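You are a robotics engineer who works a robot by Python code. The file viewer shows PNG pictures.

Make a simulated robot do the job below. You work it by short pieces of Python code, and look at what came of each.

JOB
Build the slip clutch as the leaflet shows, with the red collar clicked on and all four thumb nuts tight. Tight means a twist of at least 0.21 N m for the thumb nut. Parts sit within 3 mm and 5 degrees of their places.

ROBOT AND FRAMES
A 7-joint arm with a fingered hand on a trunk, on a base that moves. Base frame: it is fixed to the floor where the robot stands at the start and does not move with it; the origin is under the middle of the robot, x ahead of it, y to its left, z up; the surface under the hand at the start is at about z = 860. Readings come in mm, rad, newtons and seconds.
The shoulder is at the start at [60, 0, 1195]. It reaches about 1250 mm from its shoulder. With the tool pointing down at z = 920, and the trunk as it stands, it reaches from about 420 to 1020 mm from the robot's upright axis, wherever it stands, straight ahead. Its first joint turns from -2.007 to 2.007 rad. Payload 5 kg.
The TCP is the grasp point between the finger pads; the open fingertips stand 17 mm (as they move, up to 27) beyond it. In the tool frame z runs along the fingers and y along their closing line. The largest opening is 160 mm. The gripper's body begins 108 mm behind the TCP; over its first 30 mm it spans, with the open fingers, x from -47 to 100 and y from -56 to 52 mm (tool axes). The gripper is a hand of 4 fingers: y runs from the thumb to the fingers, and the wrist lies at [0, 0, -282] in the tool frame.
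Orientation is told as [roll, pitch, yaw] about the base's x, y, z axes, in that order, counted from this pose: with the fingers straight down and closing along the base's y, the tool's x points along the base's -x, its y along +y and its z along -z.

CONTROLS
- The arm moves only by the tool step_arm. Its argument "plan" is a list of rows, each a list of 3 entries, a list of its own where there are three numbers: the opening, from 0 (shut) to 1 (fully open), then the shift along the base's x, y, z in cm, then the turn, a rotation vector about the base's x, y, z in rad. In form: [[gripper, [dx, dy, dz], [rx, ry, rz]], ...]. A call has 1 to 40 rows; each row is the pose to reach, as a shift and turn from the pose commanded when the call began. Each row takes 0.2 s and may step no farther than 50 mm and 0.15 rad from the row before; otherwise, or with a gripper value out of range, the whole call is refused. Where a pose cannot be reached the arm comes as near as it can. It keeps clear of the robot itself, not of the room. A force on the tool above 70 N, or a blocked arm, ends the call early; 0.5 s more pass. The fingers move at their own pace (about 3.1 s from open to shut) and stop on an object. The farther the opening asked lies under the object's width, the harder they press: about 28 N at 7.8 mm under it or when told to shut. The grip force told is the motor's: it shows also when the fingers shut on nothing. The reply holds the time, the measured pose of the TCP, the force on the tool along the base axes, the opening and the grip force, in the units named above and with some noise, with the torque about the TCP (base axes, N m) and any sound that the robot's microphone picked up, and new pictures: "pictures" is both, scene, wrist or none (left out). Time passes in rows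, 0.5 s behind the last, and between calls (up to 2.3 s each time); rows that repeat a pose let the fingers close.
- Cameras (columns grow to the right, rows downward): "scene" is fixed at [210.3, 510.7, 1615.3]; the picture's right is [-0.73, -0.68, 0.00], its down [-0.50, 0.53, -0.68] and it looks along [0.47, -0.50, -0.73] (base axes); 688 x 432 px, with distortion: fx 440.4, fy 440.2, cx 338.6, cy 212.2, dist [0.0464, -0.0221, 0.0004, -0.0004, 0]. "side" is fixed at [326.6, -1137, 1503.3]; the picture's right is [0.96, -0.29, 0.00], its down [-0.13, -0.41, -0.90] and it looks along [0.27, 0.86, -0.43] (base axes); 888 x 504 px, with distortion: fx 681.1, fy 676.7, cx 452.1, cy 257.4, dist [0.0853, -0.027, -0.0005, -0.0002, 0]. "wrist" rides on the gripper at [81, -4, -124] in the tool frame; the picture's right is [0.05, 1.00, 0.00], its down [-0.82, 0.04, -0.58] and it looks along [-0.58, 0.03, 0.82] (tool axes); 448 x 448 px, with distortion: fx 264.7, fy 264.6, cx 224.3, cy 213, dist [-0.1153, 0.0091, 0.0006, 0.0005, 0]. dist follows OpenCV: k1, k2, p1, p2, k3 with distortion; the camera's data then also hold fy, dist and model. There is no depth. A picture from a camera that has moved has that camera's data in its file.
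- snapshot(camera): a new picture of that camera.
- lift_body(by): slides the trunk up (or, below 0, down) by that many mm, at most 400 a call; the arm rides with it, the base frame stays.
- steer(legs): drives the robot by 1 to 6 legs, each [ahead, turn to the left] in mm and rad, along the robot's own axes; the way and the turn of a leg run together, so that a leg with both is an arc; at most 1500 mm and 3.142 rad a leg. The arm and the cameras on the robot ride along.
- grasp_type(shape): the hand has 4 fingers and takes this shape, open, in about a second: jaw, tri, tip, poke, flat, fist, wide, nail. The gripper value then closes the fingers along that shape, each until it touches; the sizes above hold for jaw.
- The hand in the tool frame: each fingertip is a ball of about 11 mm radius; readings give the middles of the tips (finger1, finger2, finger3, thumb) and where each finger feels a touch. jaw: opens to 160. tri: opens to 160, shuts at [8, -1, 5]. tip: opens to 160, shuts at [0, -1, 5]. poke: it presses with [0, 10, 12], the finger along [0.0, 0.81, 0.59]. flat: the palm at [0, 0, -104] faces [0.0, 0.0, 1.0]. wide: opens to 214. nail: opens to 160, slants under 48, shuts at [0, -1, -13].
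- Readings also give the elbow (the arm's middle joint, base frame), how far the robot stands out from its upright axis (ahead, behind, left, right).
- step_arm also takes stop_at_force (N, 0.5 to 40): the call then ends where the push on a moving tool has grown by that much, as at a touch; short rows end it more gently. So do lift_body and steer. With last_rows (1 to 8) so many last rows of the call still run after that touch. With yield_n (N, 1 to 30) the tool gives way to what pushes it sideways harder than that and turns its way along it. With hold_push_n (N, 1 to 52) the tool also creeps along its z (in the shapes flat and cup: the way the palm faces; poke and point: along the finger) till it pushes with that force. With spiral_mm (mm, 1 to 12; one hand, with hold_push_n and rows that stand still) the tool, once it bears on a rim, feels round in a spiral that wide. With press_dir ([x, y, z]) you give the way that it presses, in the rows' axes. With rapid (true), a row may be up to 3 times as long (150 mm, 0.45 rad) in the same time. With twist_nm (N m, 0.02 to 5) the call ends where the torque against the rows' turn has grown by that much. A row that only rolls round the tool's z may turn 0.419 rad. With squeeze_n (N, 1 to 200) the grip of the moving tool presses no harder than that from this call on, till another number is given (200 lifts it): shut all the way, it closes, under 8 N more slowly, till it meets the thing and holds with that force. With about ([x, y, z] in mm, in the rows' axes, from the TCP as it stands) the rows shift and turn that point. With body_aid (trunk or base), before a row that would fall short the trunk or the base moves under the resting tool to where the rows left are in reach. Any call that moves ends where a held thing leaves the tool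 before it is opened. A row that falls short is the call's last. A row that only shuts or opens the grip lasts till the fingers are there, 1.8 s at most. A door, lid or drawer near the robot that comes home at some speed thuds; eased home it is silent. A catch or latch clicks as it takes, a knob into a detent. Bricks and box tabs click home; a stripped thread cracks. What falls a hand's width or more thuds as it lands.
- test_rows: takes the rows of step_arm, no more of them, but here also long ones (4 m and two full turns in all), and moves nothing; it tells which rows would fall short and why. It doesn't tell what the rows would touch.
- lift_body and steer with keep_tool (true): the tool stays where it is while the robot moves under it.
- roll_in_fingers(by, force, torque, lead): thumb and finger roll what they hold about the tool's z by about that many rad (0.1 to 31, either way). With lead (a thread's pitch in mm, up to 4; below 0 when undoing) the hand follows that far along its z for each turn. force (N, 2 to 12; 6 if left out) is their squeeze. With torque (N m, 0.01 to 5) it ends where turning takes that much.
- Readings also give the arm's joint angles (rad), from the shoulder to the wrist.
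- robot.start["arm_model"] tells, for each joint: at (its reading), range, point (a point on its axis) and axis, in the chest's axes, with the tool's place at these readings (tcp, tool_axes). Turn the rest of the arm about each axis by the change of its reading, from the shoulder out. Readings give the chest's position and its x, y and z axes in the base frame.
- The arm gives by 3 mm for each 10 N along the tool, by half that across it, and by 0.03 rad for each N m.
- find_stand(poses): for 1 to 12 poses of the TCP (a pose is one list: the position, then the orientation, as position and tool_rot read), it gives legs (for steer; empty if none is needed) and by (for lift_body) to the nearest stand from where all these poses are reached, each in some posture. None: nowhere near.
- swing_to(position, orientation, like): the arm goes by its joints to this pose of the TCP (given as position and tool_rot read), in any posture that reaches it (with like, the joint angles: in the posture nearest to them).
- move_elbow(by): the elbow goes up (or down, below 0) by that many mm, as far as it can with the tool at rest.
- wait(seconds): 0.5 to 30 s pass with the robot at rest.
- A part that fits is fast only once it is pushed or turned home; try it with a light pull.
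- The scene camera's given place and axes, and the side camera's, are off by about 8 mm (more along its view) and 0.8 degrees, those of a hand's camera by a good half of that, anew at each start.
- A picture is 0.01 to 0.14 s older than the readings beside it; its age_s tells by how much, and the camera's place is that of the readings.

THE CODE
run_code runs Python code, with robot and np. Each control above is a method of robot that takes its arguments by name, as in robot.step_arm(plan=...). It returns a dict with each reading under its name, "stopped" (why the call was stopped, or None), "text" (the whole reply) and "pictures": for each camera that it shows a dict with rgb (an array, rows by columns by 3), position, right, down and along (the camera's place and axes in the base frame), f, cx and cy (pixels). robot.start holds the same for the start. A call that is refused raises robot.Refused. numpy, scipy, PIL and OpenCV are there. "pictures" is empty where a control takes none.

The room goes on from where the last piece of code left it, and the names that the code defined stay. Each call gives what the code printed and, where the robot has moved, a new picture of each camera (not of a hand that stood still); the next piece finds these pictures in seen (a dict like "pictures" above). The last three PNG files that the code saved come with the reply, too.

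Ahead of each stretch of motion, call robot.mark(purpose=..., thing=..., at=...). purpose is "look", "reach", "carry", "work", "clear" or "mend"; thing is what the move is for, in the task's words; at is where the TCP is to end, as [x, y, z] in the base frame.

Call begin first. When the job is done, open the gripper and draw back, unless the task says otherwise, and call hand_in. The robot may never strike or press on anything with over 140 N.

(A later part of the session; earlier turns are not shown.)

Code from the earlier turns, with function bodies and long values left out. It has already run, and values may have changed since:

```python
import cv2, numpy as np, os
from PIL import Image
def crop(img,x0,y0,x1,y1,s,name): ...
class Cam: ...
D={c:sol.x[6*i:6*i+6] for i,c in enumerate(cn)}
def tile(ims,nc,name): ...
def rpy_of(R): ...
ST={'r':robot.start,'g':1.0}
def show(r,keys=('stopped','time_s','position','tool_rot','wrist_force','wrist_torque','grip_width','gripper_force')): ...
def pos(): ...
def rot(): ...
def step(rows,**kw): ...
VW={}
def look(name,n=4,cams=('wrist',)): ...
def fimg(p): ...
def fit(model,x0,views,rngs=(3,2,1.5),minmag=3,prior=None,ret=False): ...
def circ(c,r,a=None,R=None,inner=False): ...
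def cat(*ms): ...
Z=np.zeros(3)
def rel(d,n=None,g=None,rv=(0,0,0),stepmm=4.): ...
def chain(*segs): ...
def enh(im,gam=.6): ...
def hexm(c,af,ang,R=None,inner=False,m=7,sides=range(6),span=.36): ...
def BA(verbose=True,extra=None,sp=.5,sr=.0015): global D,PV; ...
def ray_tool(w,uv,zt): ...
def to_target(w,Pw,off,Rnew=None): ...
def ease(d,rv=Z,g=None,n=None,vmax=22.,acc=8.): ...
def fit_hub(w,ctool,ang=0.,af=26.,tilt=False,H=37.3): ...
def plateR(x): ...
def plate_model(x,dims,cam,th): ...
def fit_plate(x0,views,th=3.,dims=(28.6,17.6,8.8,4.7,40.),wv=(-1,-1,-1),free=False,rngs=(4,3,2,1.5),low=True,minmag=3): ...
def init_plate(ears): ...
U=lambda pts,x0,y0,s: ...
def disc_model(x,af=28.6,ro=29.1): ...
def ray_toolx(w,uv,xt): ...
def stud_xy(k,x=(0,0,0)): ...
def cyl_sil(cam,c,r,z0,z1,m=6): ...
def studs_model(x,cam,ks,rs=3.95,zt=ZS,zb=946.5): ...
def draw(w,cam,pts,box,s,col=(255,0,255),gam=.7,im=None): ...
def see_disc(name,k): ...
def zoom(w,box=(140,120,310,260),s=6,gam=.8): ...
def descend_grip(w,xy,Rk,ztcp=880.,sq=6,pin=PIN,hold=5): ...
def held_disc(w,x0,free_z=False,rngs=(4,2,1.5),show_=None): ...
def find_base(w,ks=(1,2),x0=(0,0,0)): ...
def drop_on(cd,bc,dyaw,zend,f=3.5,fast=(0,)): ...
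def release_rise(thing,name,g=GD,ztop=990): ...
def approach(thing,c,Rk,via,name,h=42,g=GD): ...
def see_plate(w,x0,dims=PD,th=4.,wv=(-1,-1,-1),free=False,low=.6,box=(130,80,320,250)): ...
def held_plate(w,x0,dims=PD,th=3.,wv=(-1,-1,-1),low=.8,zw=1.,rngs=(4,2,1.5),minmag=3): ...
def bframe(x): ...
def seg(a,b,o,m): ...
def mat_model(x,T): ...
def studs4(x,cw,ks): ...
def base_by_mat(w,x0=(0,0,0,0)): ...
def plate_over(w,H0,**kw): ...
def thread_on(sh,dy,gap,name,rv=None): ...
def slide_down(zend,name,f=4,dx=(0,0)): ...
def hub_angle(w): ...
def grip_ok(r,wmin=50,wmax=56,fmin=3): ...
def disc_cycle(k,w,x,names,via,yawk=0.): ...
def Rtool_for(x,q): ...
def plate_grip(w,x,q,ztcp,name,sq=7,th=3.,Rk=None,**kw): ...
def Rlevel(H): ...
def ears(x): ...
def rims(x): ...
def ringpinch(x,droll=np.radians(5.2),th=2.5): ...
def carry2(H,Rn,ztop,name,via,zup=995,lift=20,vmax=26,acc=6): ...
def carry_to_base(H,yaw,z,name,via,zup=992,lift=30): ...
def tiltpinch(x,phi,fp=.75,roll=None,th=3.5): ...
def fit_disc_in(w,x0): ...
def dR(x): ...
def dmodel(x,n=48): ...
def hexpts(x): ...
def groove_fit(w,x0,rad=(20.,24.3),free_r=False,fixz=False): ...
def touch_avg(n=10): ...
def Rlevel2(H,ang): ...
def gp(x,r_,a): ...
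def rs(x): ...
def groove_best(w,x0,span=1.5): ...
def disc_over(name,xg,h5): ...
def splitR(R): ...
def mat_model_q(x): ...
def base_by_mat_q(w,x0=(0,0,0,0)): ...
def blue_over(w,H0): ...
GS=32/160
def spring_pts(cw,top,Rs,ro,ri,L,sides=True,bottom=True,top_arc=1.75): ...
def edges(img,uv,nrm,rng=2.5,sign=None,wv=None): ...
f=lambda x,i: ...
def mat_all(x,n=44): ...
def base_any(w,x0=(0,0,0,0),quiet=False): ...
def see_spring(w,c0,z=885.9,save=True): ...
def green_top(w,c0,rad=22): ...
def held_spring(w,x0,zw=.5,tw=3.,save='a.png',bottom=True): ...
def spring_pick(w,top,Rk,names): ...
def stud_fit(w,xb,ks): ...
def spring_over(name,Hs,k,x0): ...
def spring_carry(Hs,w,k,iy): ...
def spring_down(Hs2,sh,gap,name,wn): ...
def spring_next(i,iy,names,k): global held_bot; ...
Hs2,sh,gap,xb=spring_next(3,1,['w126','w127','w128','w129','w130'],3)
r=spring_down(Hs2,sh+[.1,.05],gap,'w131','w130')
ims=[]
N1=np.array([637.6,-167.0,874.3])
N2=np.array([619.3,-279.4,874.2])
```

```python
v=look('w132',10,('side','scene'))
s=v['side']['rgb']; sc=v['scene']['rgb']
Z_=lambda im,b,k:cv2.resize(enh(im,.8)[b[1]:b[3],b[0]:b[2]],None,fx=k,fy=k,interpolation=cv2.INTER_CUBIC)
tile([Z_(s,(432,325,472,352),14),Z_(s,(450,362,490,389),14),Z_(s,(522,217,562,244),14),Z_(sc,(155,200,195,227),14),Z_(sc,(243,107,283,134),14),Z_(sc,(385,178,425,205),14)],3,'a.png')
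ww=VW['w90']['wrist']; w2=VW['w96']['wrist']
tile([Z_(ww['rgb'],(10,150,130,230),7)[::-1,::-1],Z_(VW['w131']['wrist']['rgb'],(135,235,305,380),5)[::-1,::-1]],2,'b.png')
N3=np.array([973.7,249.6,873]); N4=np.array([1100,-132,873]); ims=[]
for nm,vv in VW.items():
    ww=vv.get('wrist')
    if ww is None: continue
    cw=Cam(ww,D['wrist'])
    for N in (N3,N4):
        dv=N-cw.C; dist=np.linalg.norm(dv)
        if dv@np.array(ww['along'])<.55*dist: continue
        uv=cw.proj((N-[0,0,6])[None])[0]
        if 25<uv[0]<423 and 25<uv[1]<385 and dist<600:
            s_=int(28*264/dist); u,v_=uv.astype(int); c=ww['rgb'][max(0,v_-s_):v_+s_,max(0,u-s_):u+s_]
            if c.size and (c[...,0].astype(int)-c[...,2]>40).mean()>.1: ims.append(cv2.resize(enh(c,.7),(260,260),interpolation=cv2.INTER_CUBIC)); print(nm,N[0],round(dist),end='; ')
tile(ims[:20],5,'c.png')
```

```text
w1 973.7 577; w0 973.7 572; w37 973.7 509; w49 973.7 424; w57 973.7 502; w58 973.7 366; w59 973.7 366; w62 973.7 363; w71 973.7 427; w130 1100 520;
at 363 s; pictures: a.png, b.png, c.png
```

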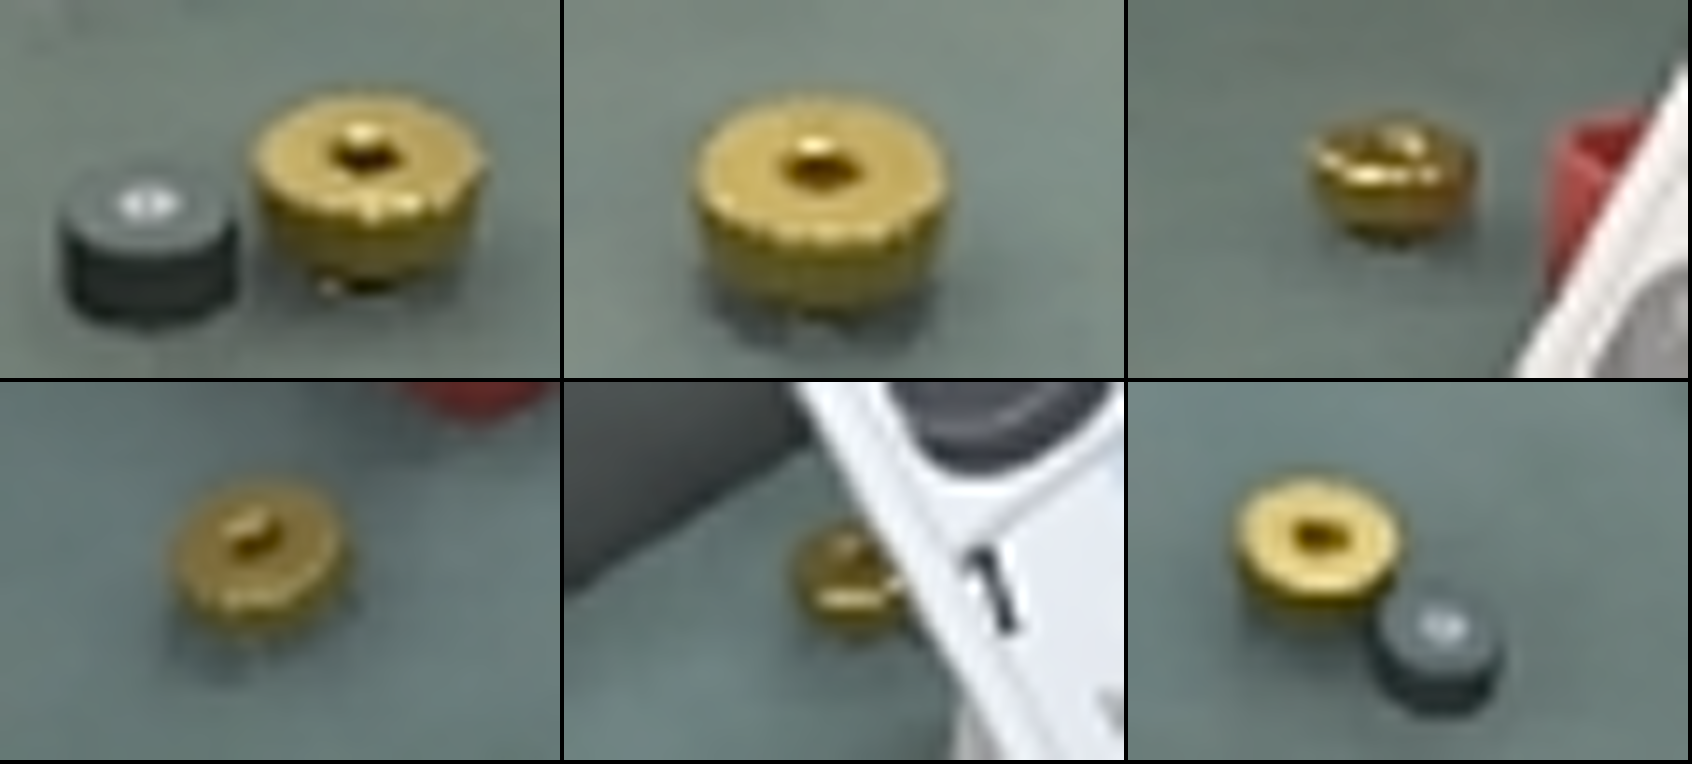

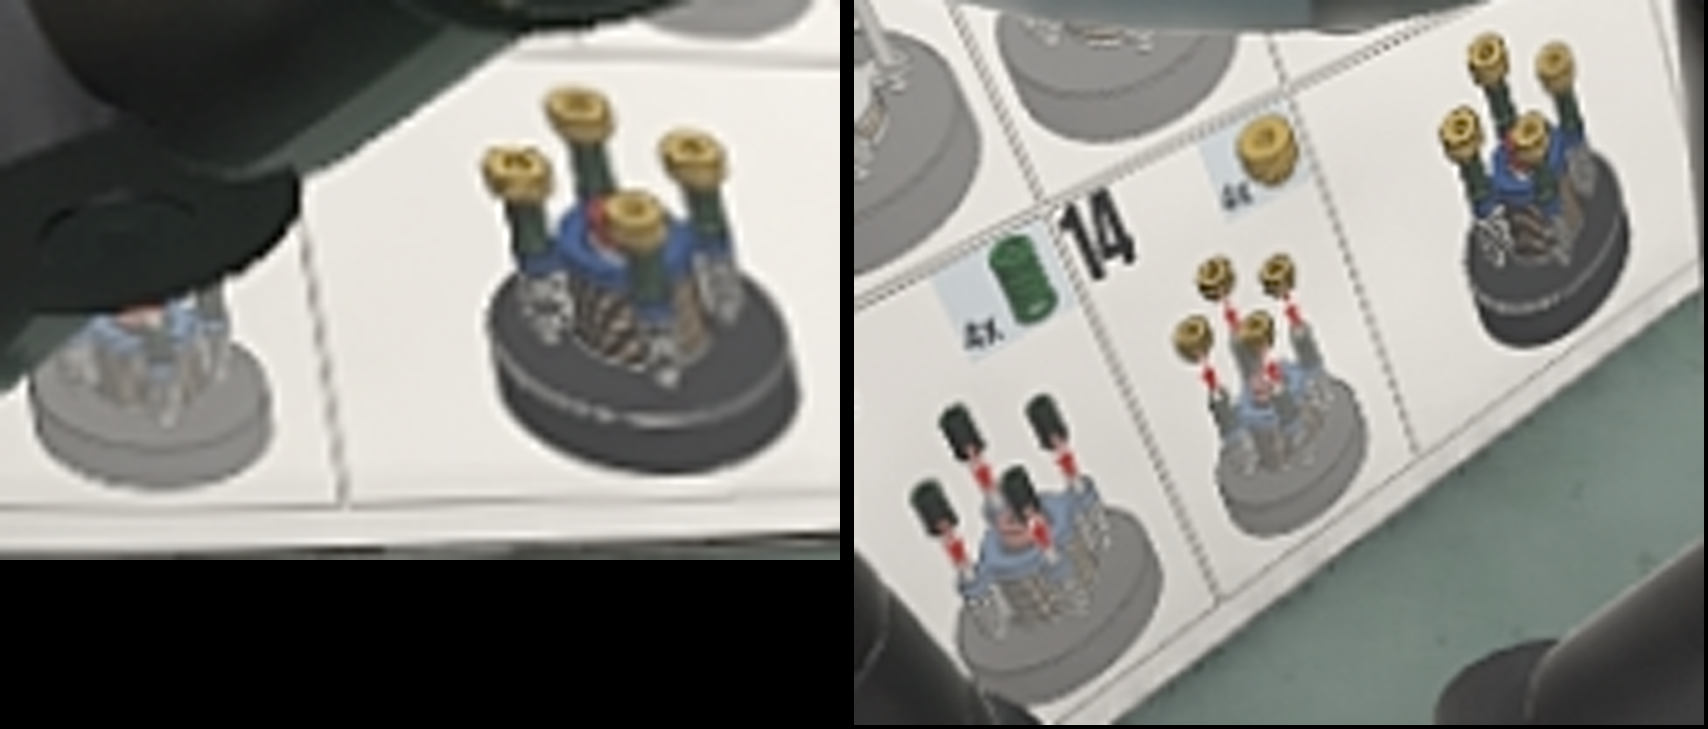

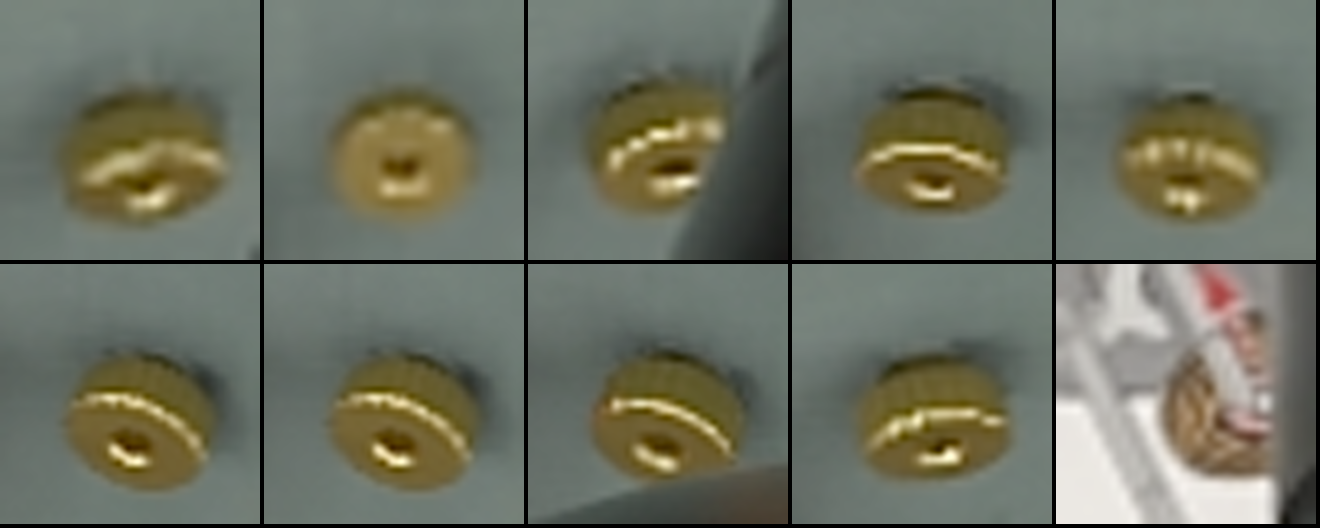

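```python
ims=[]
for nm,vv in VW.items():
    ww=vv.get('wrist')
    if ww is None or ww.get('tips') is None: continue
    t=np.array(ww['tips'])
    if t[1][2]<-2: print(nm,ww['tcp'].round(1),ww['rpy'].round(2),t[1],t[3],t[0],list(vv.keys())); ims.append((nm,zoom(ww,(150,140,300,270),3)))
tile([i for _,i in ims[-12:]],4,'a.png')
def nut_pts(cw,top,Rs,ro,ri,h,arc=1.7,inner=True):
    v=Rs.T@(cw.C-top); a0=np.arctan2(v[1],v[0]); ms=[]; W=[]
    ms.append(circ(top,ro,a0+np.pi+np.linspace(-arc,arc,26),Rs)); W+=[(-1,-.3,1.3)]*26
    ms.append(circ(top,ro-.3,a0+np.linspace(-1.1,1.1,14),Rs)); W+=[(-1,-1,0)]*14
    if inner: ms.append(circ(top,ri,a0+np.linspace(-1.5,1.5,12),Rs,True)); W+=[(-1,-1,0)]*12
    ms.append(circ(top-Rs[:,2]*h,ro,a0+np.linspace(-1.2,1.2,18),Rs)); W+=[(-1,-.7,1.7)]*18
    return (*cat(*ms),np.array(W,float))
def gold_c(w,N,rad=26):
    cw=Cam(w,D['wrist']); uv=cw.proj((np.array(N)-[0,0,5])[None])[0]; s=264/np.linalg.norm(N-cw.C)*rad
    im=w['rgb'].astype(int); yy,xx=np.mgrid[:448,:448]; m=(im[...,0]-im[...,2]>28)&((xx-uv[0])**2+(yy-uv[1])**2<s*s)
    return np.r_[cw.onz(np.array([xx[m].mean(),yy[m].mean()]),N[2]-5)[:2],N[2]]
ims=[]
for nm,N in [('w109',N2),('w111',N2),('w115',N2),('w116',N2),('w121',N2),('w122',N2),('w131',N1),('w119',N1)]:
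    ww=VW[nm]['wrist']; cw=Cam(ww,D['wrist']); c0=gold_c(ww,N)
    f=lambda x,i:nut_pts(cw,np.r_[x[:2],874.3],np.eye(3),x[2],x[3],x[4])
    x_,e,n=fit(f,[c0[0],c0[1],14,5,10],[(fimg(ww),cw)],(2.5,1.5,1.5),minmag=3); print(nm,x_,round(e,2),n)
    uv=cw.proj(c0[None]-[0,0,5])[0].astype(int); ims.append(draw(ww,cw,f(x_,0)[0],np.array([max(0,uv[0]-32),uv[1]-32,uv[0]+32,uv[1]+32]),6))
tile(ims,4,'b.png')
```

```text
w1 [582.1  24.5 974.3] [0.   0.   0.08] [  0.   29.5 -11.6] [ -0.4 -34.8 -13.6] [ 29.4 119.6 -10.7] ['wrist', 'scene', 'side']
w2 [581.6  28.3 894.5] [ 0.   -0.    0.66] [  0.   32.8 -12.2] [  0.3 -34.1 -13.9] [ 29.8 123.9 -13.1] ['wrist', 'scene', 'side']
w3 [579.4  25.4 860.5] [ 0.   -0.    0.66] [  0.   32.8 -12.2] [  0.3 -34.1 -13.9] [ 29.8 123.9 -13.1] ['wrist', 'scene', 'side']
w4 [579.4  26.7 860.9] [ 0.02 -0.01  0.66] [  0.3  11.8 -14.1] [  0.4 -19.4 -15.1] [ 30.7 105.3  -0.7] ['wrist']
w5 [580.4  25.4 862.2] [-0.02  0.01  0.6 ] [  0.5  27.4 -11.7] [ -0.2 -30.2 -13.8] [ 29.9 120.5 -12.4] ['wrist']
w6 [584.7  21.8 860. ] [-0.  -0.   0.6] [  0.5  27.4 -11.7] [ -0.2 -30.2 -13.8] [ 30.  122.  -11.1] ['wrist']
w7 [584.3  21.6 859.6] [ 0.  -0.   0.6] [  0.1  23.9 -11.8] [ -0.2 -25.6 -14.1] [ 30.4 124.1 -15.2] ['wrist']
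w8 [585.   22.5 860.5] [ 0.01 -0.01  0.6 ] [  0.   20.2 -12.3] [  0.3 -24.9 -15.4] [ 29.9 105.5  -1.7] ['wrist']
w9 [584.1  22.1 865. ] [ 0.01 -0.    0.6 ] [  0.8  15.7 -12.9] [ -0.1 -21.1 -14.3] [ 29.8 106.   -0.4] ['wrist', 'side', 'scene']
w10 [584.5  20.5 861.9] [ 0.  -0.   0.6] [  0.3  12.8 -11.5] [  0.  -16.1 -14.4] [ 30.2 124.9 -15.5] ['wrist']
w11 [562.9  16.4 865.3] [ 0.   -0.    0.95] [ -0.1  27.6 -12.2] [  0.6 -31.  -13.5] [ 30.2 124.9 -15.5] ['wrist']
w12 [572.9  14.9 859.3] [0.   0.   0.86] [  0.   27.3 -11.8] [ -0.2 -29.  -14.1] [ 30.2 124.9 -15.5] ['wrist']
w13 [569.6  19.5 858.5] [0.01 0.   0.86] [  1.3  21.8 -11.4] [ -0.5 -24.4 -15. ] [ 29.3 111.7  -5. ] ['wrist']
w14 [570.2  18.9 896.9] [0.   0.   0.86] [  1.3  21.8 -11.4] [ -0.9 -24.5 -13.3] [ 30.  109.4  -2.8] ['wrist', 'side', 'scene']
w15 [702.8   1.1 951. ] [-0.    0.    0.08] [  1.3  21.8 -11.4] [ -0.9 -24.5 -13.3] [ 30.6 109.4  -2.8] ['wrist', 'side', 'scene']
w16 [698.5   1.4 932.8] [ 0.   -0.    0.08] [  1.3  21.8 -11.4] [ -0.9 -24.5 -13.3] [ 29.2 110.5  -3.7] ['wrist', 'side', 'scene']
w17 [698.4   0.1 925.4] [ 0.   -0.    0.08] [  1.3  21.8 -11.4] [ -0.9 -24.5 -13.3] [ 29.2 110.5  -3.7] ['wrist', 'side', 'scene']
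w18 [699.   -1.2 891. ] [ 0.   -0.    0.08] [  1.3  21.8 -11.4] [ -0.9 -24.5 -13.3] [ 29.2 110.5  -3.7] ['wrist', 'side', 'scene']
w19 [697.6  -1.1 971.3] [ 0.   -0.    0.08] [ -0.3  30.4 -12.5] [  0.3 -33.  -14. ] [ 30.2 125.4 -14.9] ['wrist', 'side', 'scene']
w20 [ 772.4 -318.9  925.5] [ 0.    0.   -0.35] [ -0.3  31.8 -11.8] [ -0.4 -34.8 -14.4] [ 30.2 125.4 -14.9] ['wrist', 'side', 'scene']
w21 [ 773.2 -318.7  875.4] [ 0.    0.   -0.35] [ -0.1  20.5 -12.4] [  0.2 -26.1 -13.9] [ 30.1 108.4  -2.5] ['wrist', 'side']
w22 [701.1   3.7 962.1] [-0.   -0.01  0.08] [ -0.1  20.5 -12.4] [  0.2 -26.1 -13.9] [30.6 95.3  3.8] ['wrist', 'side', 'scene']
w23 [701.9   2.5 919.1] [-0.01  0.    0.08] [ -0.1  20.5 -12.4] [  0.2 -26.1 -13.9] [30.6 95.3  3.8] ['wrist', 'side', 'scene']
w24 [701.7   1.9 906.5] [-0.01  0.    0.08] [ -0.3  18.8 -12.2] [  0.2 -26.1 -13.9] [30.6 95.3  3.8] ['wrist', 'side']
w25 [701.7  -1.2 998.7] [-0.01  0.    0.08] [  0.6  31.1 -11.6] [ -0.5 -33.8 -14.3] [ 30.1 123.9 -14.6] ['wrist']
w31 [ 807.2 -428.5  861.2] [0.01 0.   0.09] [ -0.5  30.  -12. ] [  0.1 -31.9 -14.3] [ 30.2 122.3 -12.4] ['wrist']
w32 [ 807.6 -427.   859. ] [0.02 0.   0.09] [ -0.1  18.9 -12.4] [  1.  -22.3 -13.8] [ 29.8 116.4  -7. ] ['wrist']
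w33 [ 808.7 -428.6  899. ] [0.01 0.   0.09] [ -0.1  18.9 -12.4] [  1.  -22.3 -13.8] [29.5 96.8  4.2] ['wrist', 'side']
w34 [699.2   0.7 948.1] [0.01 0.   0.08] [ -0.1  18.9 -12.4] [  1.  -22.3 -13.8] [30.1 94.4  3.6] ['wrist', 'side', 'scene']
w35 [700.7   1.7 927.9] [0.01 0.   0.08] [ -0.1  18.9 -12.4] [ -0.4 -23.2 -15.3] [30.1 95.6  5. ] ['wrist', 'side']
w36 [699.6   1.9 929.3] [0.01 0.   0.08] [  0.   20.5 -11.8] [ -0.4 -23.2 -15.3] [30.1 95.6  5. ] ['wrist']
w37 [699.7   0.3 998.2] [0.01 0.   0.08] [  0.4  33.2 -11.9] [  0.  -35.6 -13.3] [ 30.2 123.2 -12.9] ['wrist', 'side']
w109 [ 615.03 -276.72   13.96    4.16    8.49] 0.2 70
w111 [ 616.03 -277.96   13.94    4.15    8.63] 0.17 70
w115 [ 615.5  -276.3    13.75    4.58    8.33] 0.13 70
w116 [ 616.85 -276.9    13.83    4.32    8.44] 0.16 70
w121 [ 617.8  -279.62   13.56    5.08    0.21] 0.15 70
w122 [ 617.91 -278.78   13.43    5.11    9.43] 0.19 60
w131 [ 635.19 -166.82   13.53    4.84    8.85] 0.11 70
w119 [ 633.66 -162.67   13.74    4.56    8.6 ] 0.12 70
at 363 s; pictures: a.png, b.png
```

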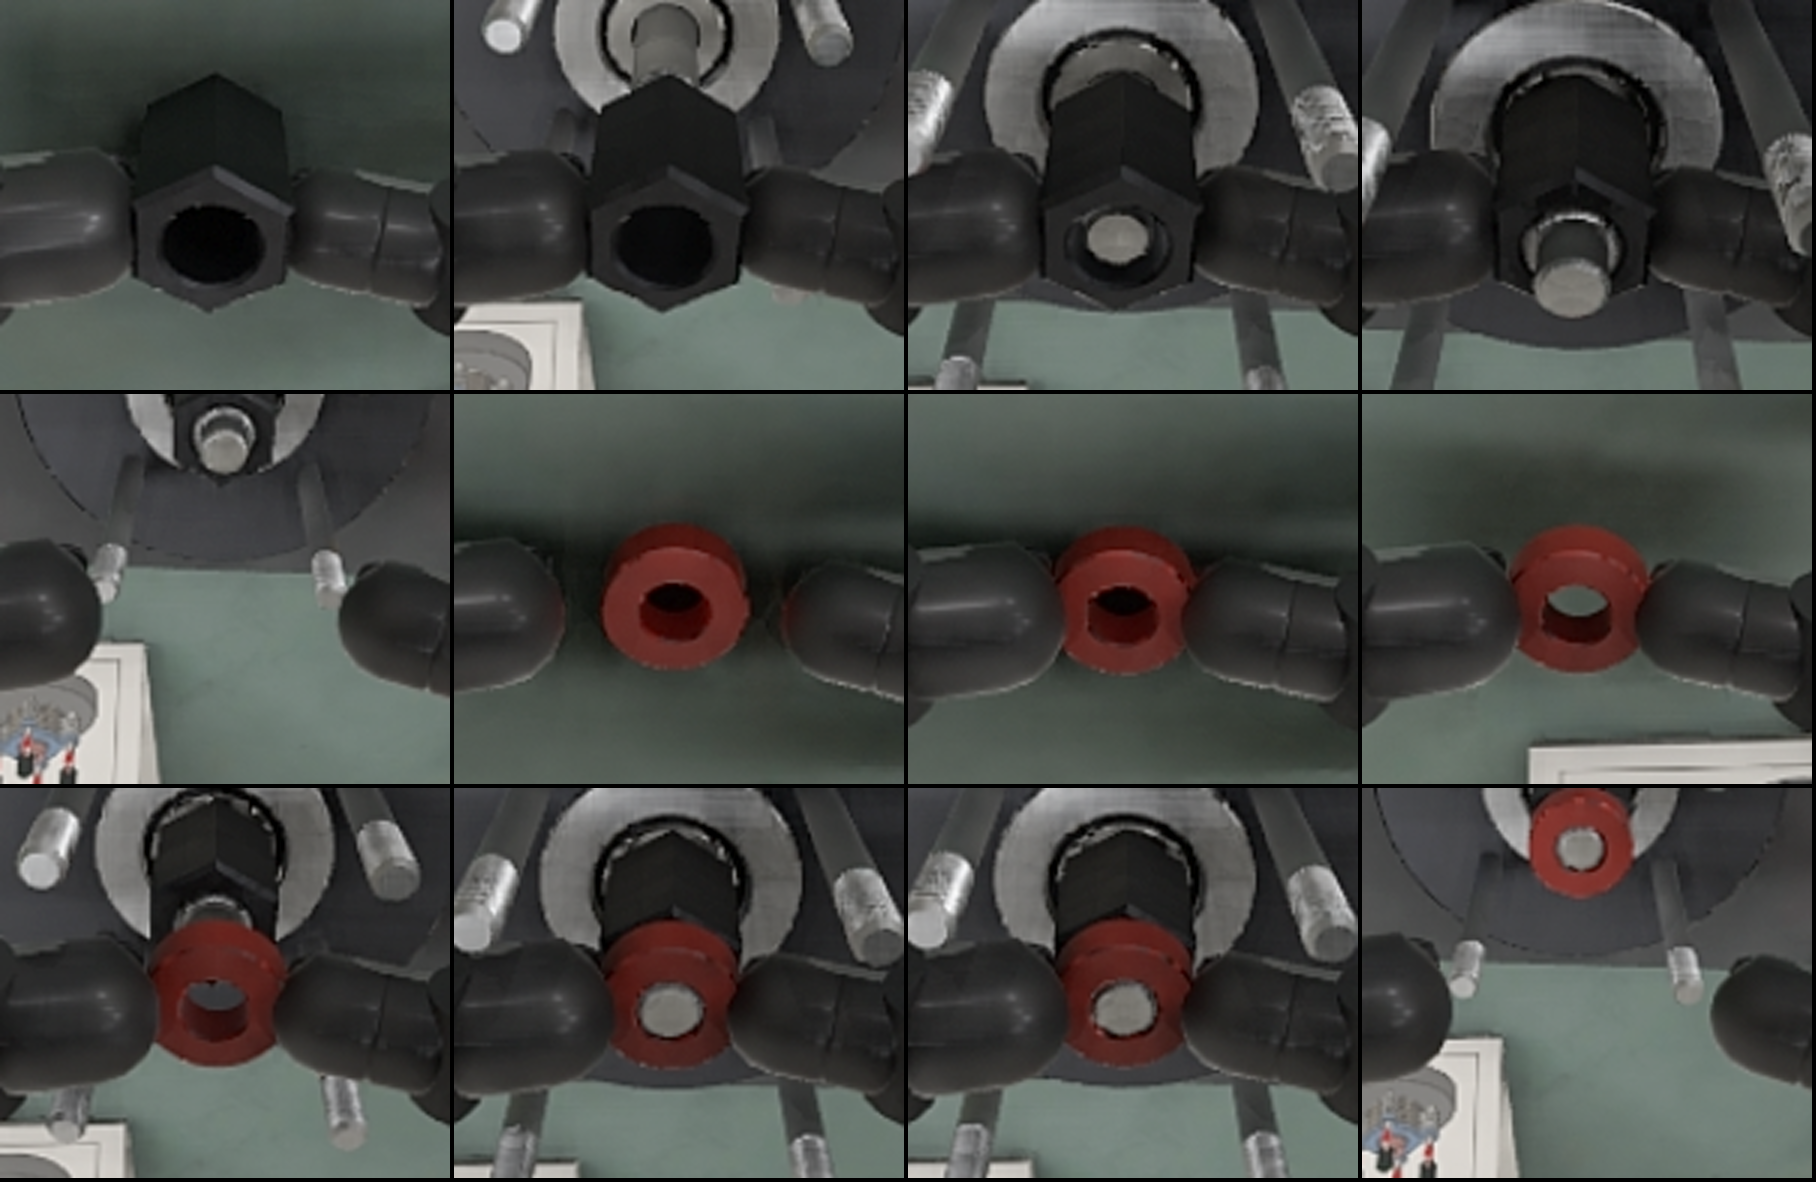

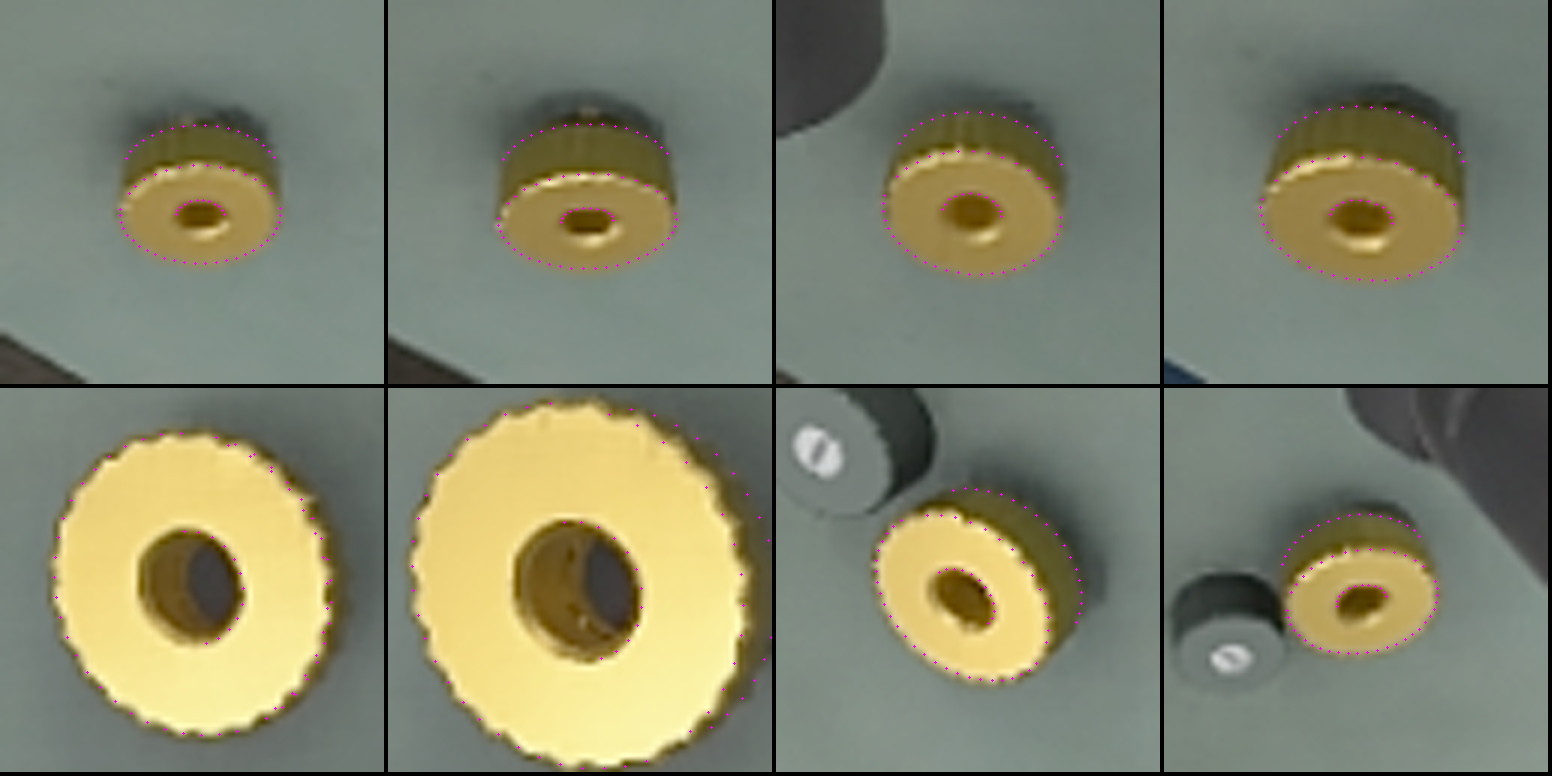

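```python
print(ST.keys())
print(pos(), rpy_of(rot()))
print(ST.get('text'))
```

```text
dict_keys(['r', 'g'])
[730.9 -25.  949.5] [ 0.01 -0.   -0.69]
None
at 363 s; pictures: none, as the robot has not moved
```

```python
v=look('r0',4,('scene','side','wrist'))
from PIL import Image
Image.fromarray(np.clip(v['scene']['rgb'],0,255).astype(np.uint8)).resize((1376,864),Image.LANCZOS).save('a.png')
Image.fromarray(np.clip(v['side']['rgb'],0,255).astype(np.uint8)).resize((1776,1008),Image.LANCZOS).save('b.png')
Image.fromarray(np.clip(v['wrist']['rgb'],0,255).astype(np.uint8)).resize((896,896),Image.LANCZOS).save('c.png')
print(ST['r']['text'])
```

```text
time_s: 363.0
position: [730.9, -25.0, 949.5]
tool_rot: [0.011, -0.003, -0.695]
wrist_force: [-0.1, 0.3, 1.6]
wrist_torque: [-0.02, 0.03, 0.0]
grip_width: 10.7
gripper_force: 6.3
shape: tip
fingertips: [[29.9, 106.2, 0.1], [0.4, 14.0, 6.6], [-29.6, 95.0, 4.6], [-0.5, -19.7, 4.3]]
touch: [-, [-0.5, 6.4, 6.4], -, [1.4, -8.9, 4.3]]
joint angles: [0.265, 0.691, 0.3, 1.787, -0.284, 0.698, -0.688]
elbow: [402.5, -79.4, 1555.3]
joints allow a turn about the tool's z of: [4.712, -2.967]
trunk travel left (down, up): [-550.0, 440.0]
robot x, y, heading: [-0.3, -1.0, 0.004]
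stands out: [832.0, 310.0, 350.0, 350.0]
chest position: [-0.8, -0.3, 1194.0]
chest axes: [[1.0, 0.0, 0.0], [0.0, 1.0, -0.0001], [0.0, 0.0001, 1.0]]
at 363 s; pictures: a.png, b.png, c.png
```

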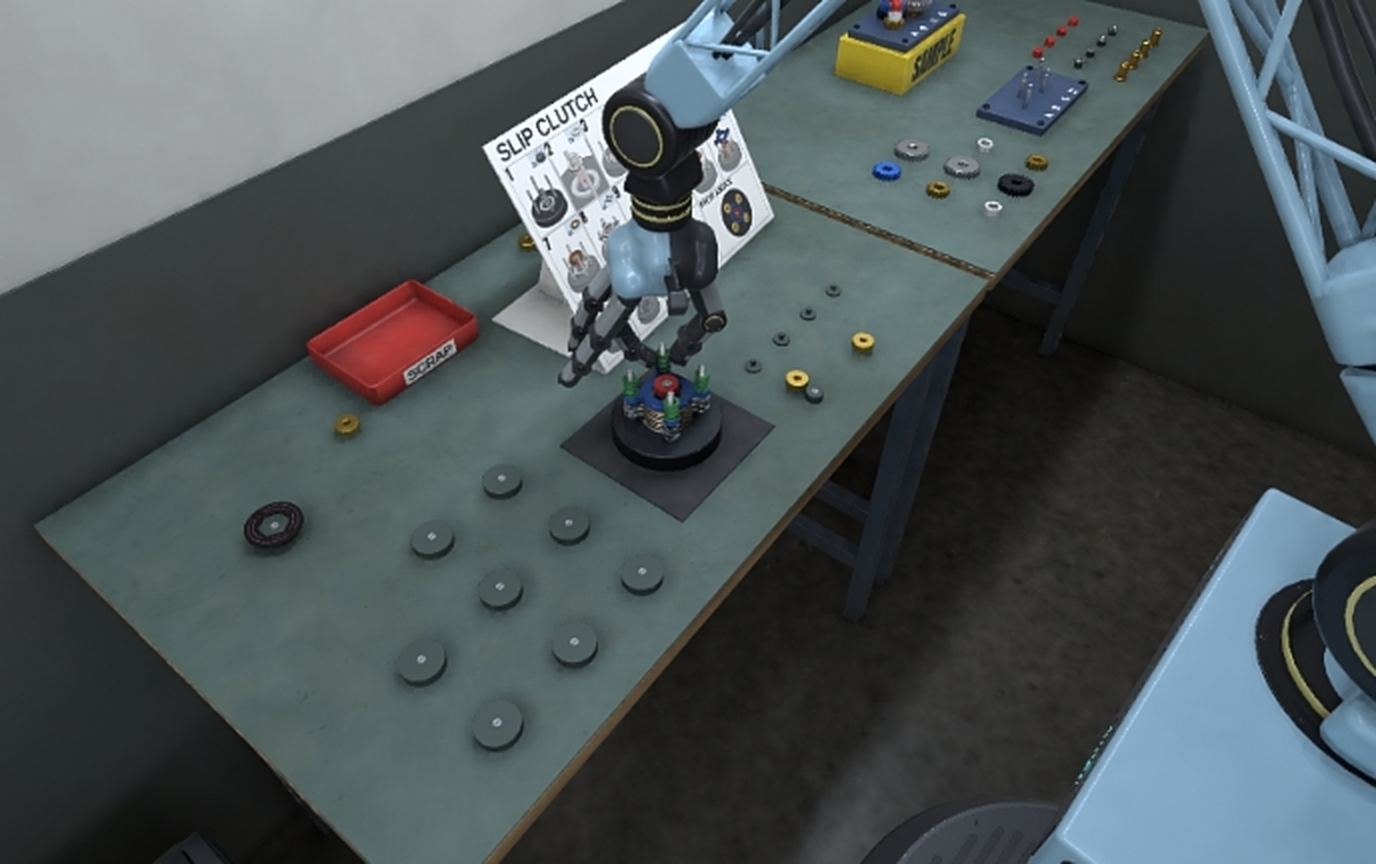

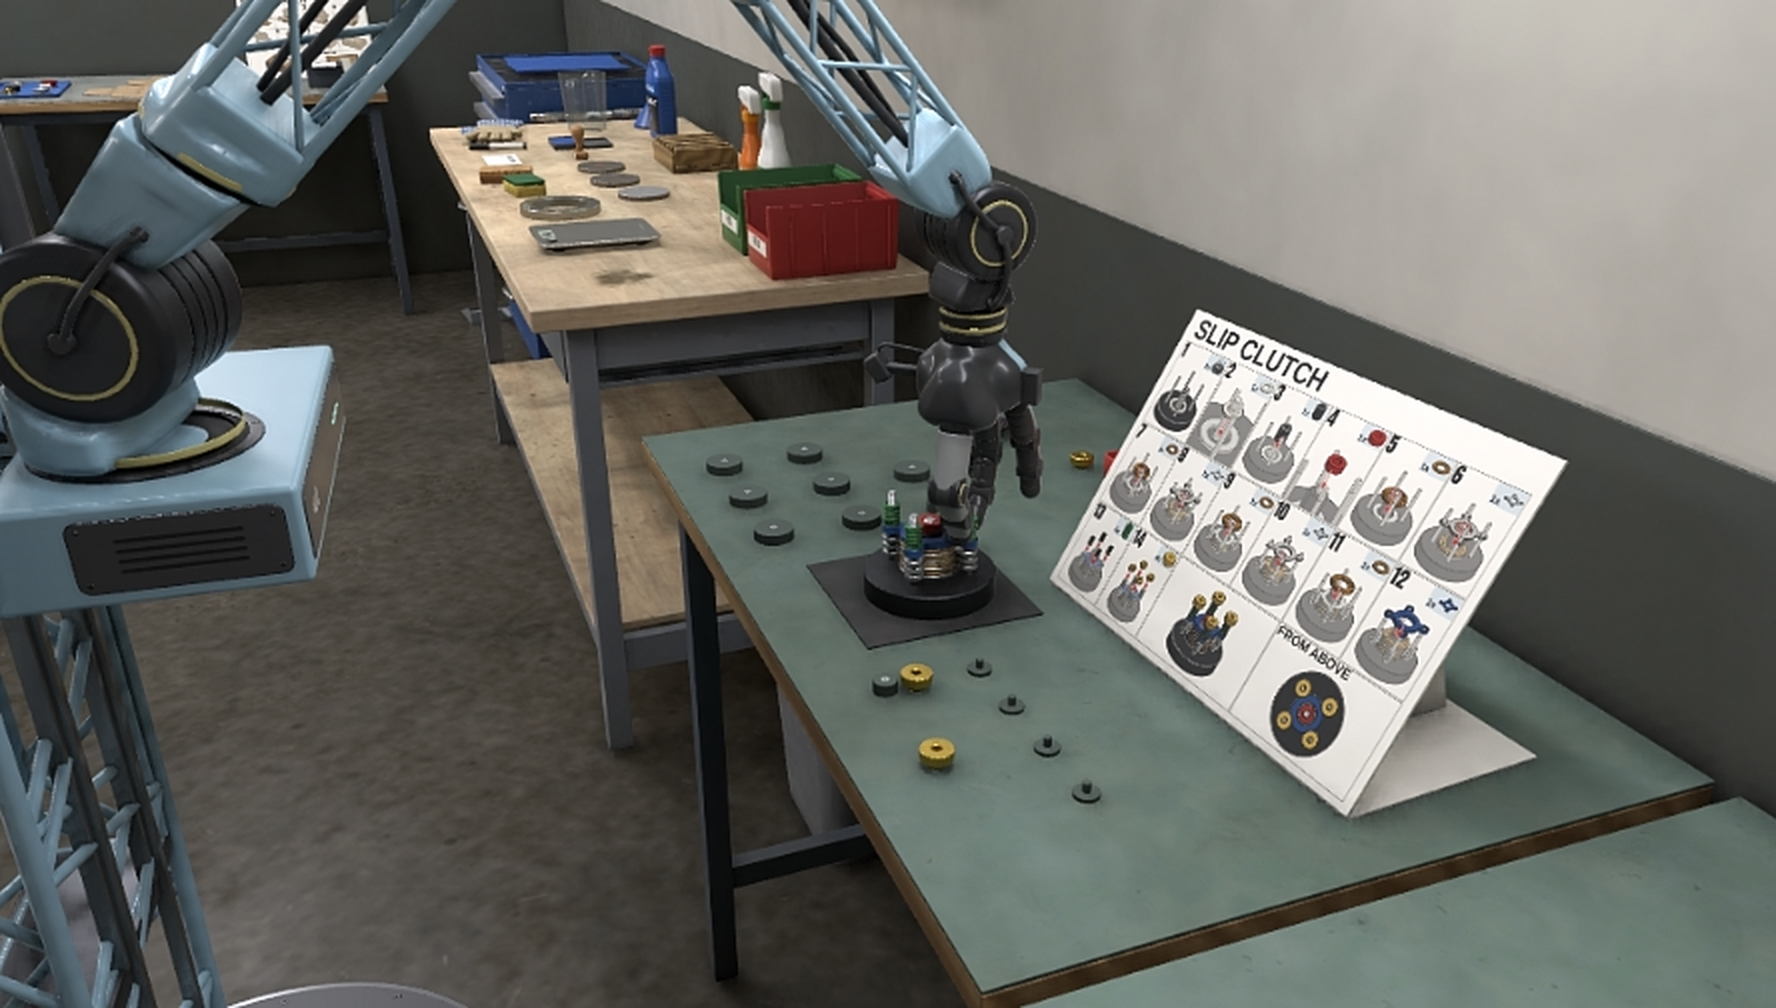

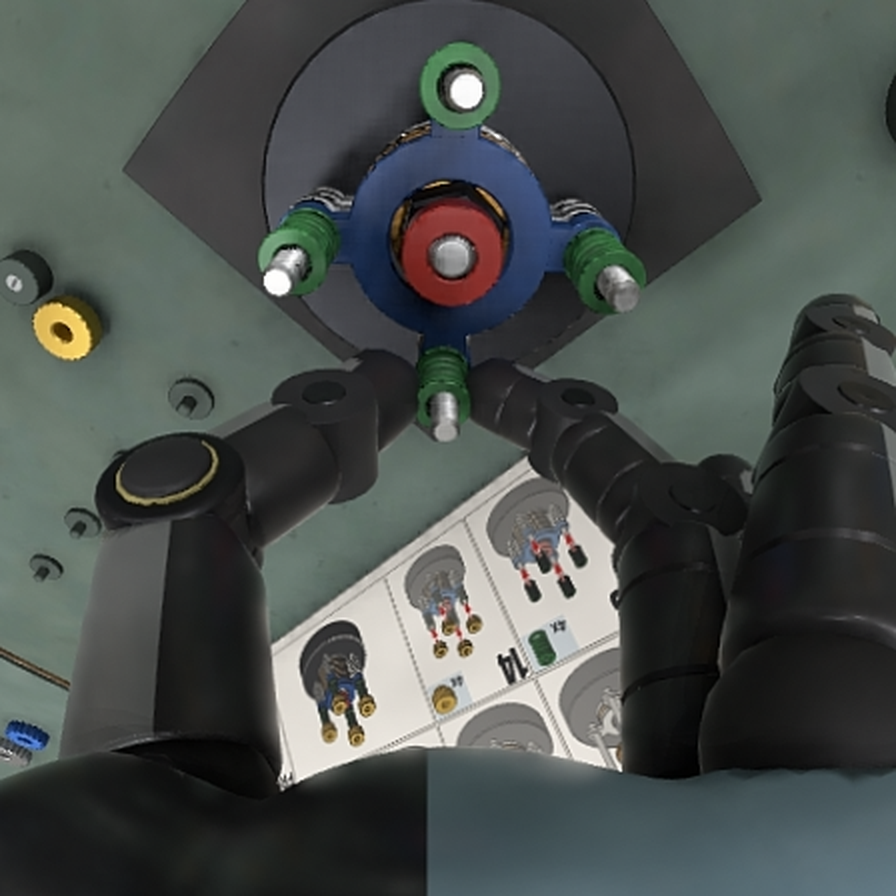

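```python
for k,v in VW.items():
    w=v.get('wrist')
    if w is None or w.get('tips') is None: continue
    t=np.array(w['tips'])
    if t[1][2]<-3: print(k,np.round(w['tcp'],1),np.round(np.degrees(w['rpy'][2])),t.tolist())
print(robot.start['arm_model'])
```

```text
w1 [582.1  24.5 974.3] 5.0 [[29.4, 119.6, -10.7], [0.0, 29.5, -11.6], [-30.3, 119.8, -10.7], [-0.4, -34.8, -13.6]]
w2 [581.6  28.3 894.5] 38.0 [[29.8, 123.9, -13.1], [0.0, 32.8, -12.2], [-30.2, 123.6, -13.1], [0.3, -34.1, -13.9]]
w3 [579.4  25.4 860.5] 38.0 [[29.8, 123.9, -13.1], [0.0, 32.8, -12.2], [-30.2, 123.6, -13.1], [0.3, -34.1, -13.9]]
w4 [579.4  26.7 860.9] 38.0 [[30.7, 105.3, -0.7], [0.3, 11.8, -14.1], [-29.6, 113.5, -4.9], [0.4, -19.4, -15.1]]
w5 [580.4  25.4 862.2] 34.0 [[29.9, 120.5, -12.4], [0.5, 27.4, -11.7], [-30.3, 120.8, -11.2], [-0.2, -30.2, -13.8]]
w6 [584.7  21.8 860. ] 34.0 [[30.0, 122.0, -11.1], [0.5, 27.4, -11.7], [-30.1, 121.7, -11.3], [-0.2, -30.2, -13.8]]
w7 [584.3  21.6 859.6] 34.0 [[30.4, 124.1, -15.2], [0.1, 23.9, -11.8], [-30.4, 125.4, -15.1], [-0.2, -25.6, -14.1]]
w8 [585.   22.5 860.5] 34.0 [[29.9, 105.5, -1.7], [0.0, 20.2, -12.3], [-30.5, 116.6, -7.6], [0.3, -24.9, -15.4]]
w9 [584.1  22.1 865. ] 34.0 [[29.8, 106.0, -0.4], [0.8, 15.7, -12.9], [-29.8, 111.3, -3.4], [-0.1, -21.1, -14.3]]
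w10 [584.5  20.5 861.9] 34.0 [[30.2, 124.9, -15.5], [0.3, 12.8, -11.5], [-29.5, 125.1, -14.9], [0.0, -16.1, -14.4]]
w11 [562.9  16.4 865.3] 55.0 [[30.2, 124.9, -15.5], [-0.1, 27.6, -12.2], [-29.5, 125.1, -14.9], [0.6, -31.0, -13.5]]
w12 [572.9  14.9 859.3] 49.0 [[30.2, 124.9, -15.5], [0.0, 27.3, -11.8], [-29.5, 125.1, -14.9], [-0.2, -29.0, -14.1]]
w13 [569.6  19.5 858.5] 49.0 [[29.3, 111.7, -5.0], [1.3, 21.8, -11.4], [-30.9, 112.6, -6.7], [-0.5, -24.4, -15.0]]
w14 [570.2  18.9 896.9] 49.0 [[30.0, 109.4, -2.8], [1.3, 21.8, -11.4], [-30.2, 110.5, -2.9], [-0.9, -24.5, -13.3]]
w15 [702.8   1.1 951. ] 5.0 [[30.6, 109.4, -2.8], [1.3, 21.8, -11.4], [-30.0, 113.2, -4.7], [-0.9, -24.5, -13.3]]
w16 [698.5   1.4 932.8] 5.0 [[29.2, 110.5, -3.7], [1.3, 21.8, -11.4], [-30.0, 113.2, -4.7], [-0.9, -24.5, -13.3]]
w17 [698.4   0.1 925.4] 5.0 [[29.2, 110.5, -3.7], [1.3, 21.8, -11.4], [-30.0, 113.2, -4.7], [-0.9, -24.5, -13.3]]
w18 [699.   -1.2 891. ] 5.0 [[29.2, 110.5, -3.7], [1.3, 21.8, -11.4], [-30.0, 113.2, -4.7], [-0.9, -24.5, -13.3]]
w19 [697.6  -1.1 971.3] 5.0 [[30.2, 125.4, -14.9], [-0.3, 30.4, -12.5], [-29.7, 124.3, -14.2], [0.3, -33.0, -14.0]]
w20 [ 772.4 -318.9  925.5] -20.0 [[30.2, 125.4, -14.9], [-0.3, 31.8, -11.8], [-29.7, 124.3, -14.2], [-0.4, -34.8, -14.4]]
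w21 [ 773.2 -318.7  875.4] -20.0 [[30.1, 108.4, -2.5], [-0.1, 20.5, -12.4], [-30.7, 107.8, -1.8], [0.2, -26.1, -13.9]]
w22 [701.1   3.7 962.1] 4.0 [[30.6, 95.3, 3.8], [-0.1, 20.5, -12.4], [-29.2, 94.6, 4.0], [0.2, -26.1, -13.9]]
w23 [701.9   2.5 919.1] 5.0 [[30.6, 95.3, 3.8], [-0.1, 20.5, -12.4], [-29.2, 94.6, 4.0], [0.2, -26.1, -13.9]]
w24 [701.7   1.9 906.5] 5.0 [[30.6, 95.3, 3.8], [-0.3, 18.8, -12.2], [-29.2, 94.6, 4.0], [0.2, -26.1, -13.9]]
w25 [701.7  -1.2 998.7] 5.0 [[30.1, 123.9, -14.6], [0.6, 31.1, -11.6], [-30.3, 124.1, -14.8], [-0.5, -33.8, -14.3]]
w31 [ 807.2 -428.5  861.2] 5.0 [[30.2, 122.3, -12.4], [-0.5, 30.0, -12.0], [-30.2, 125.0, -14.8], [0.1, -31.9, -14.3]]
w32 [ 807.6 -427.   859. ] 5.0 [[29.8, 116.4, -7.0], [-0.1, 18.9, -12.4], [-29.0, 116.0, -7.5], [1.0, -22.3, -13.8]]
w33 [ 808.7 -428.6  899. ] 5.0 [[29.5, 96.8, 4.2], [-0.1, 18.9, -12.4], [-30.8, 99.1, 3.0], [1.0, -22.3, -13.8]]
w34 [699.2   0.7 948.1] 5.0 [[30.1, 94.4, 3.6], [-0.1, 18.9, -12.4], [-30.3, 94.9, 3.6], [1.0, -22.3, -13.8]]
w35 [700.7   1.7 927.9] 5.0 [[30.1, 95.6, 5.0], [-0.1, 18.9, -12.4], [-30.3, 93.6, 3.8], [-0.4, -23.2, -15.3]]
w36 [699.6   1.9 929.3] 5.0 [[30.1, 95.6, 5.0], [0.0, 20.5, -11.8], [-30.3, 93.6, 3.8], [-0.4, -23.2, -15.3]]
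w37 [699.7   0.3 998.2] 5.0 [[30.2, 123.2, -12.9], [0.4, 33.2, -11.9], [-29.7, 124.0, -14.8], [0.0, -35.6, -13.3]]
{'at': [0.01222, 0.41015, 0.41294, 1.69419, -0.18274, 1.07565, -1.11335], 'range': [[-1.95477, 1.95477], [-0.31416, 2.70526], [-2.56563, 2.56563], [0.03491, 2.56563], [-2.86234, 2.86234], [-2.00713, 2.00713], [-3.00197, 3.00197]], 'point': [[59.9, -0.1, -99.9], [59.9, -0.1, 0.1], [119.6, -0.9, 137.4], [295.4, 14.3, 442.1], [433.4, 73.5, 409.4], [680.7, 195.3, 260.5], [680.7, 195.3, 190.5]], 'axis': [[0.0001, 0.0001, -1.0], [0.0122, 0.9999, 0.0001], [0.3986, -0.005, 0.9171], [-0.3569, 0.9203, 0.1601], [0.7894, 0.3888, -0.4751], [-0.4417, 0.8972, 0.0002], [0.0, 0.0002, -1.0]], 'slides': [False, False, False, False, False, False, False], 'tcp': [680.7, 195.3, -21.2], 'tool_axes': [[-1.0, -0.0001, 0.0], [-0.0001, 1.0, 0.0002], [0.0, 0.0002, -1.0]]}
at 363 s; pictures: none, as the robot has not moved
```

```python
p=pos()
robot.mark(purpose='clear',thing='green spring',at=[p[0],p[1],1000])
r=step([[26/160,Z,Z],[GS,Z,Z]]+ease([0,0,50],g=GS,vmax=18,acc=7)); show(r); print(r.get('heard'))
v=look('w133',3,('wrist','side')); crop(v['side']['rgb'],425,205,510,305,9,'b.png')
Image.fromarray(zoom(v['wrist'],(110,0,340,230),4)).save('a.png')
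```

```text
{'stopped': None, 'time_s': 366.2, 'position': [731.3, -25.2, 998.8], 'tool_rot': [0.011, -0.004, -0.695], 'wrist_force': [-1.1, 0.2, -0.3], 'wrist_torque': [0.01, -0.05, 0.03], 'grip_width': 29.5, 'gripper_force': 0.0}
None
at 366 s; pictures: scene, wrist, side, b.png, a.png
```

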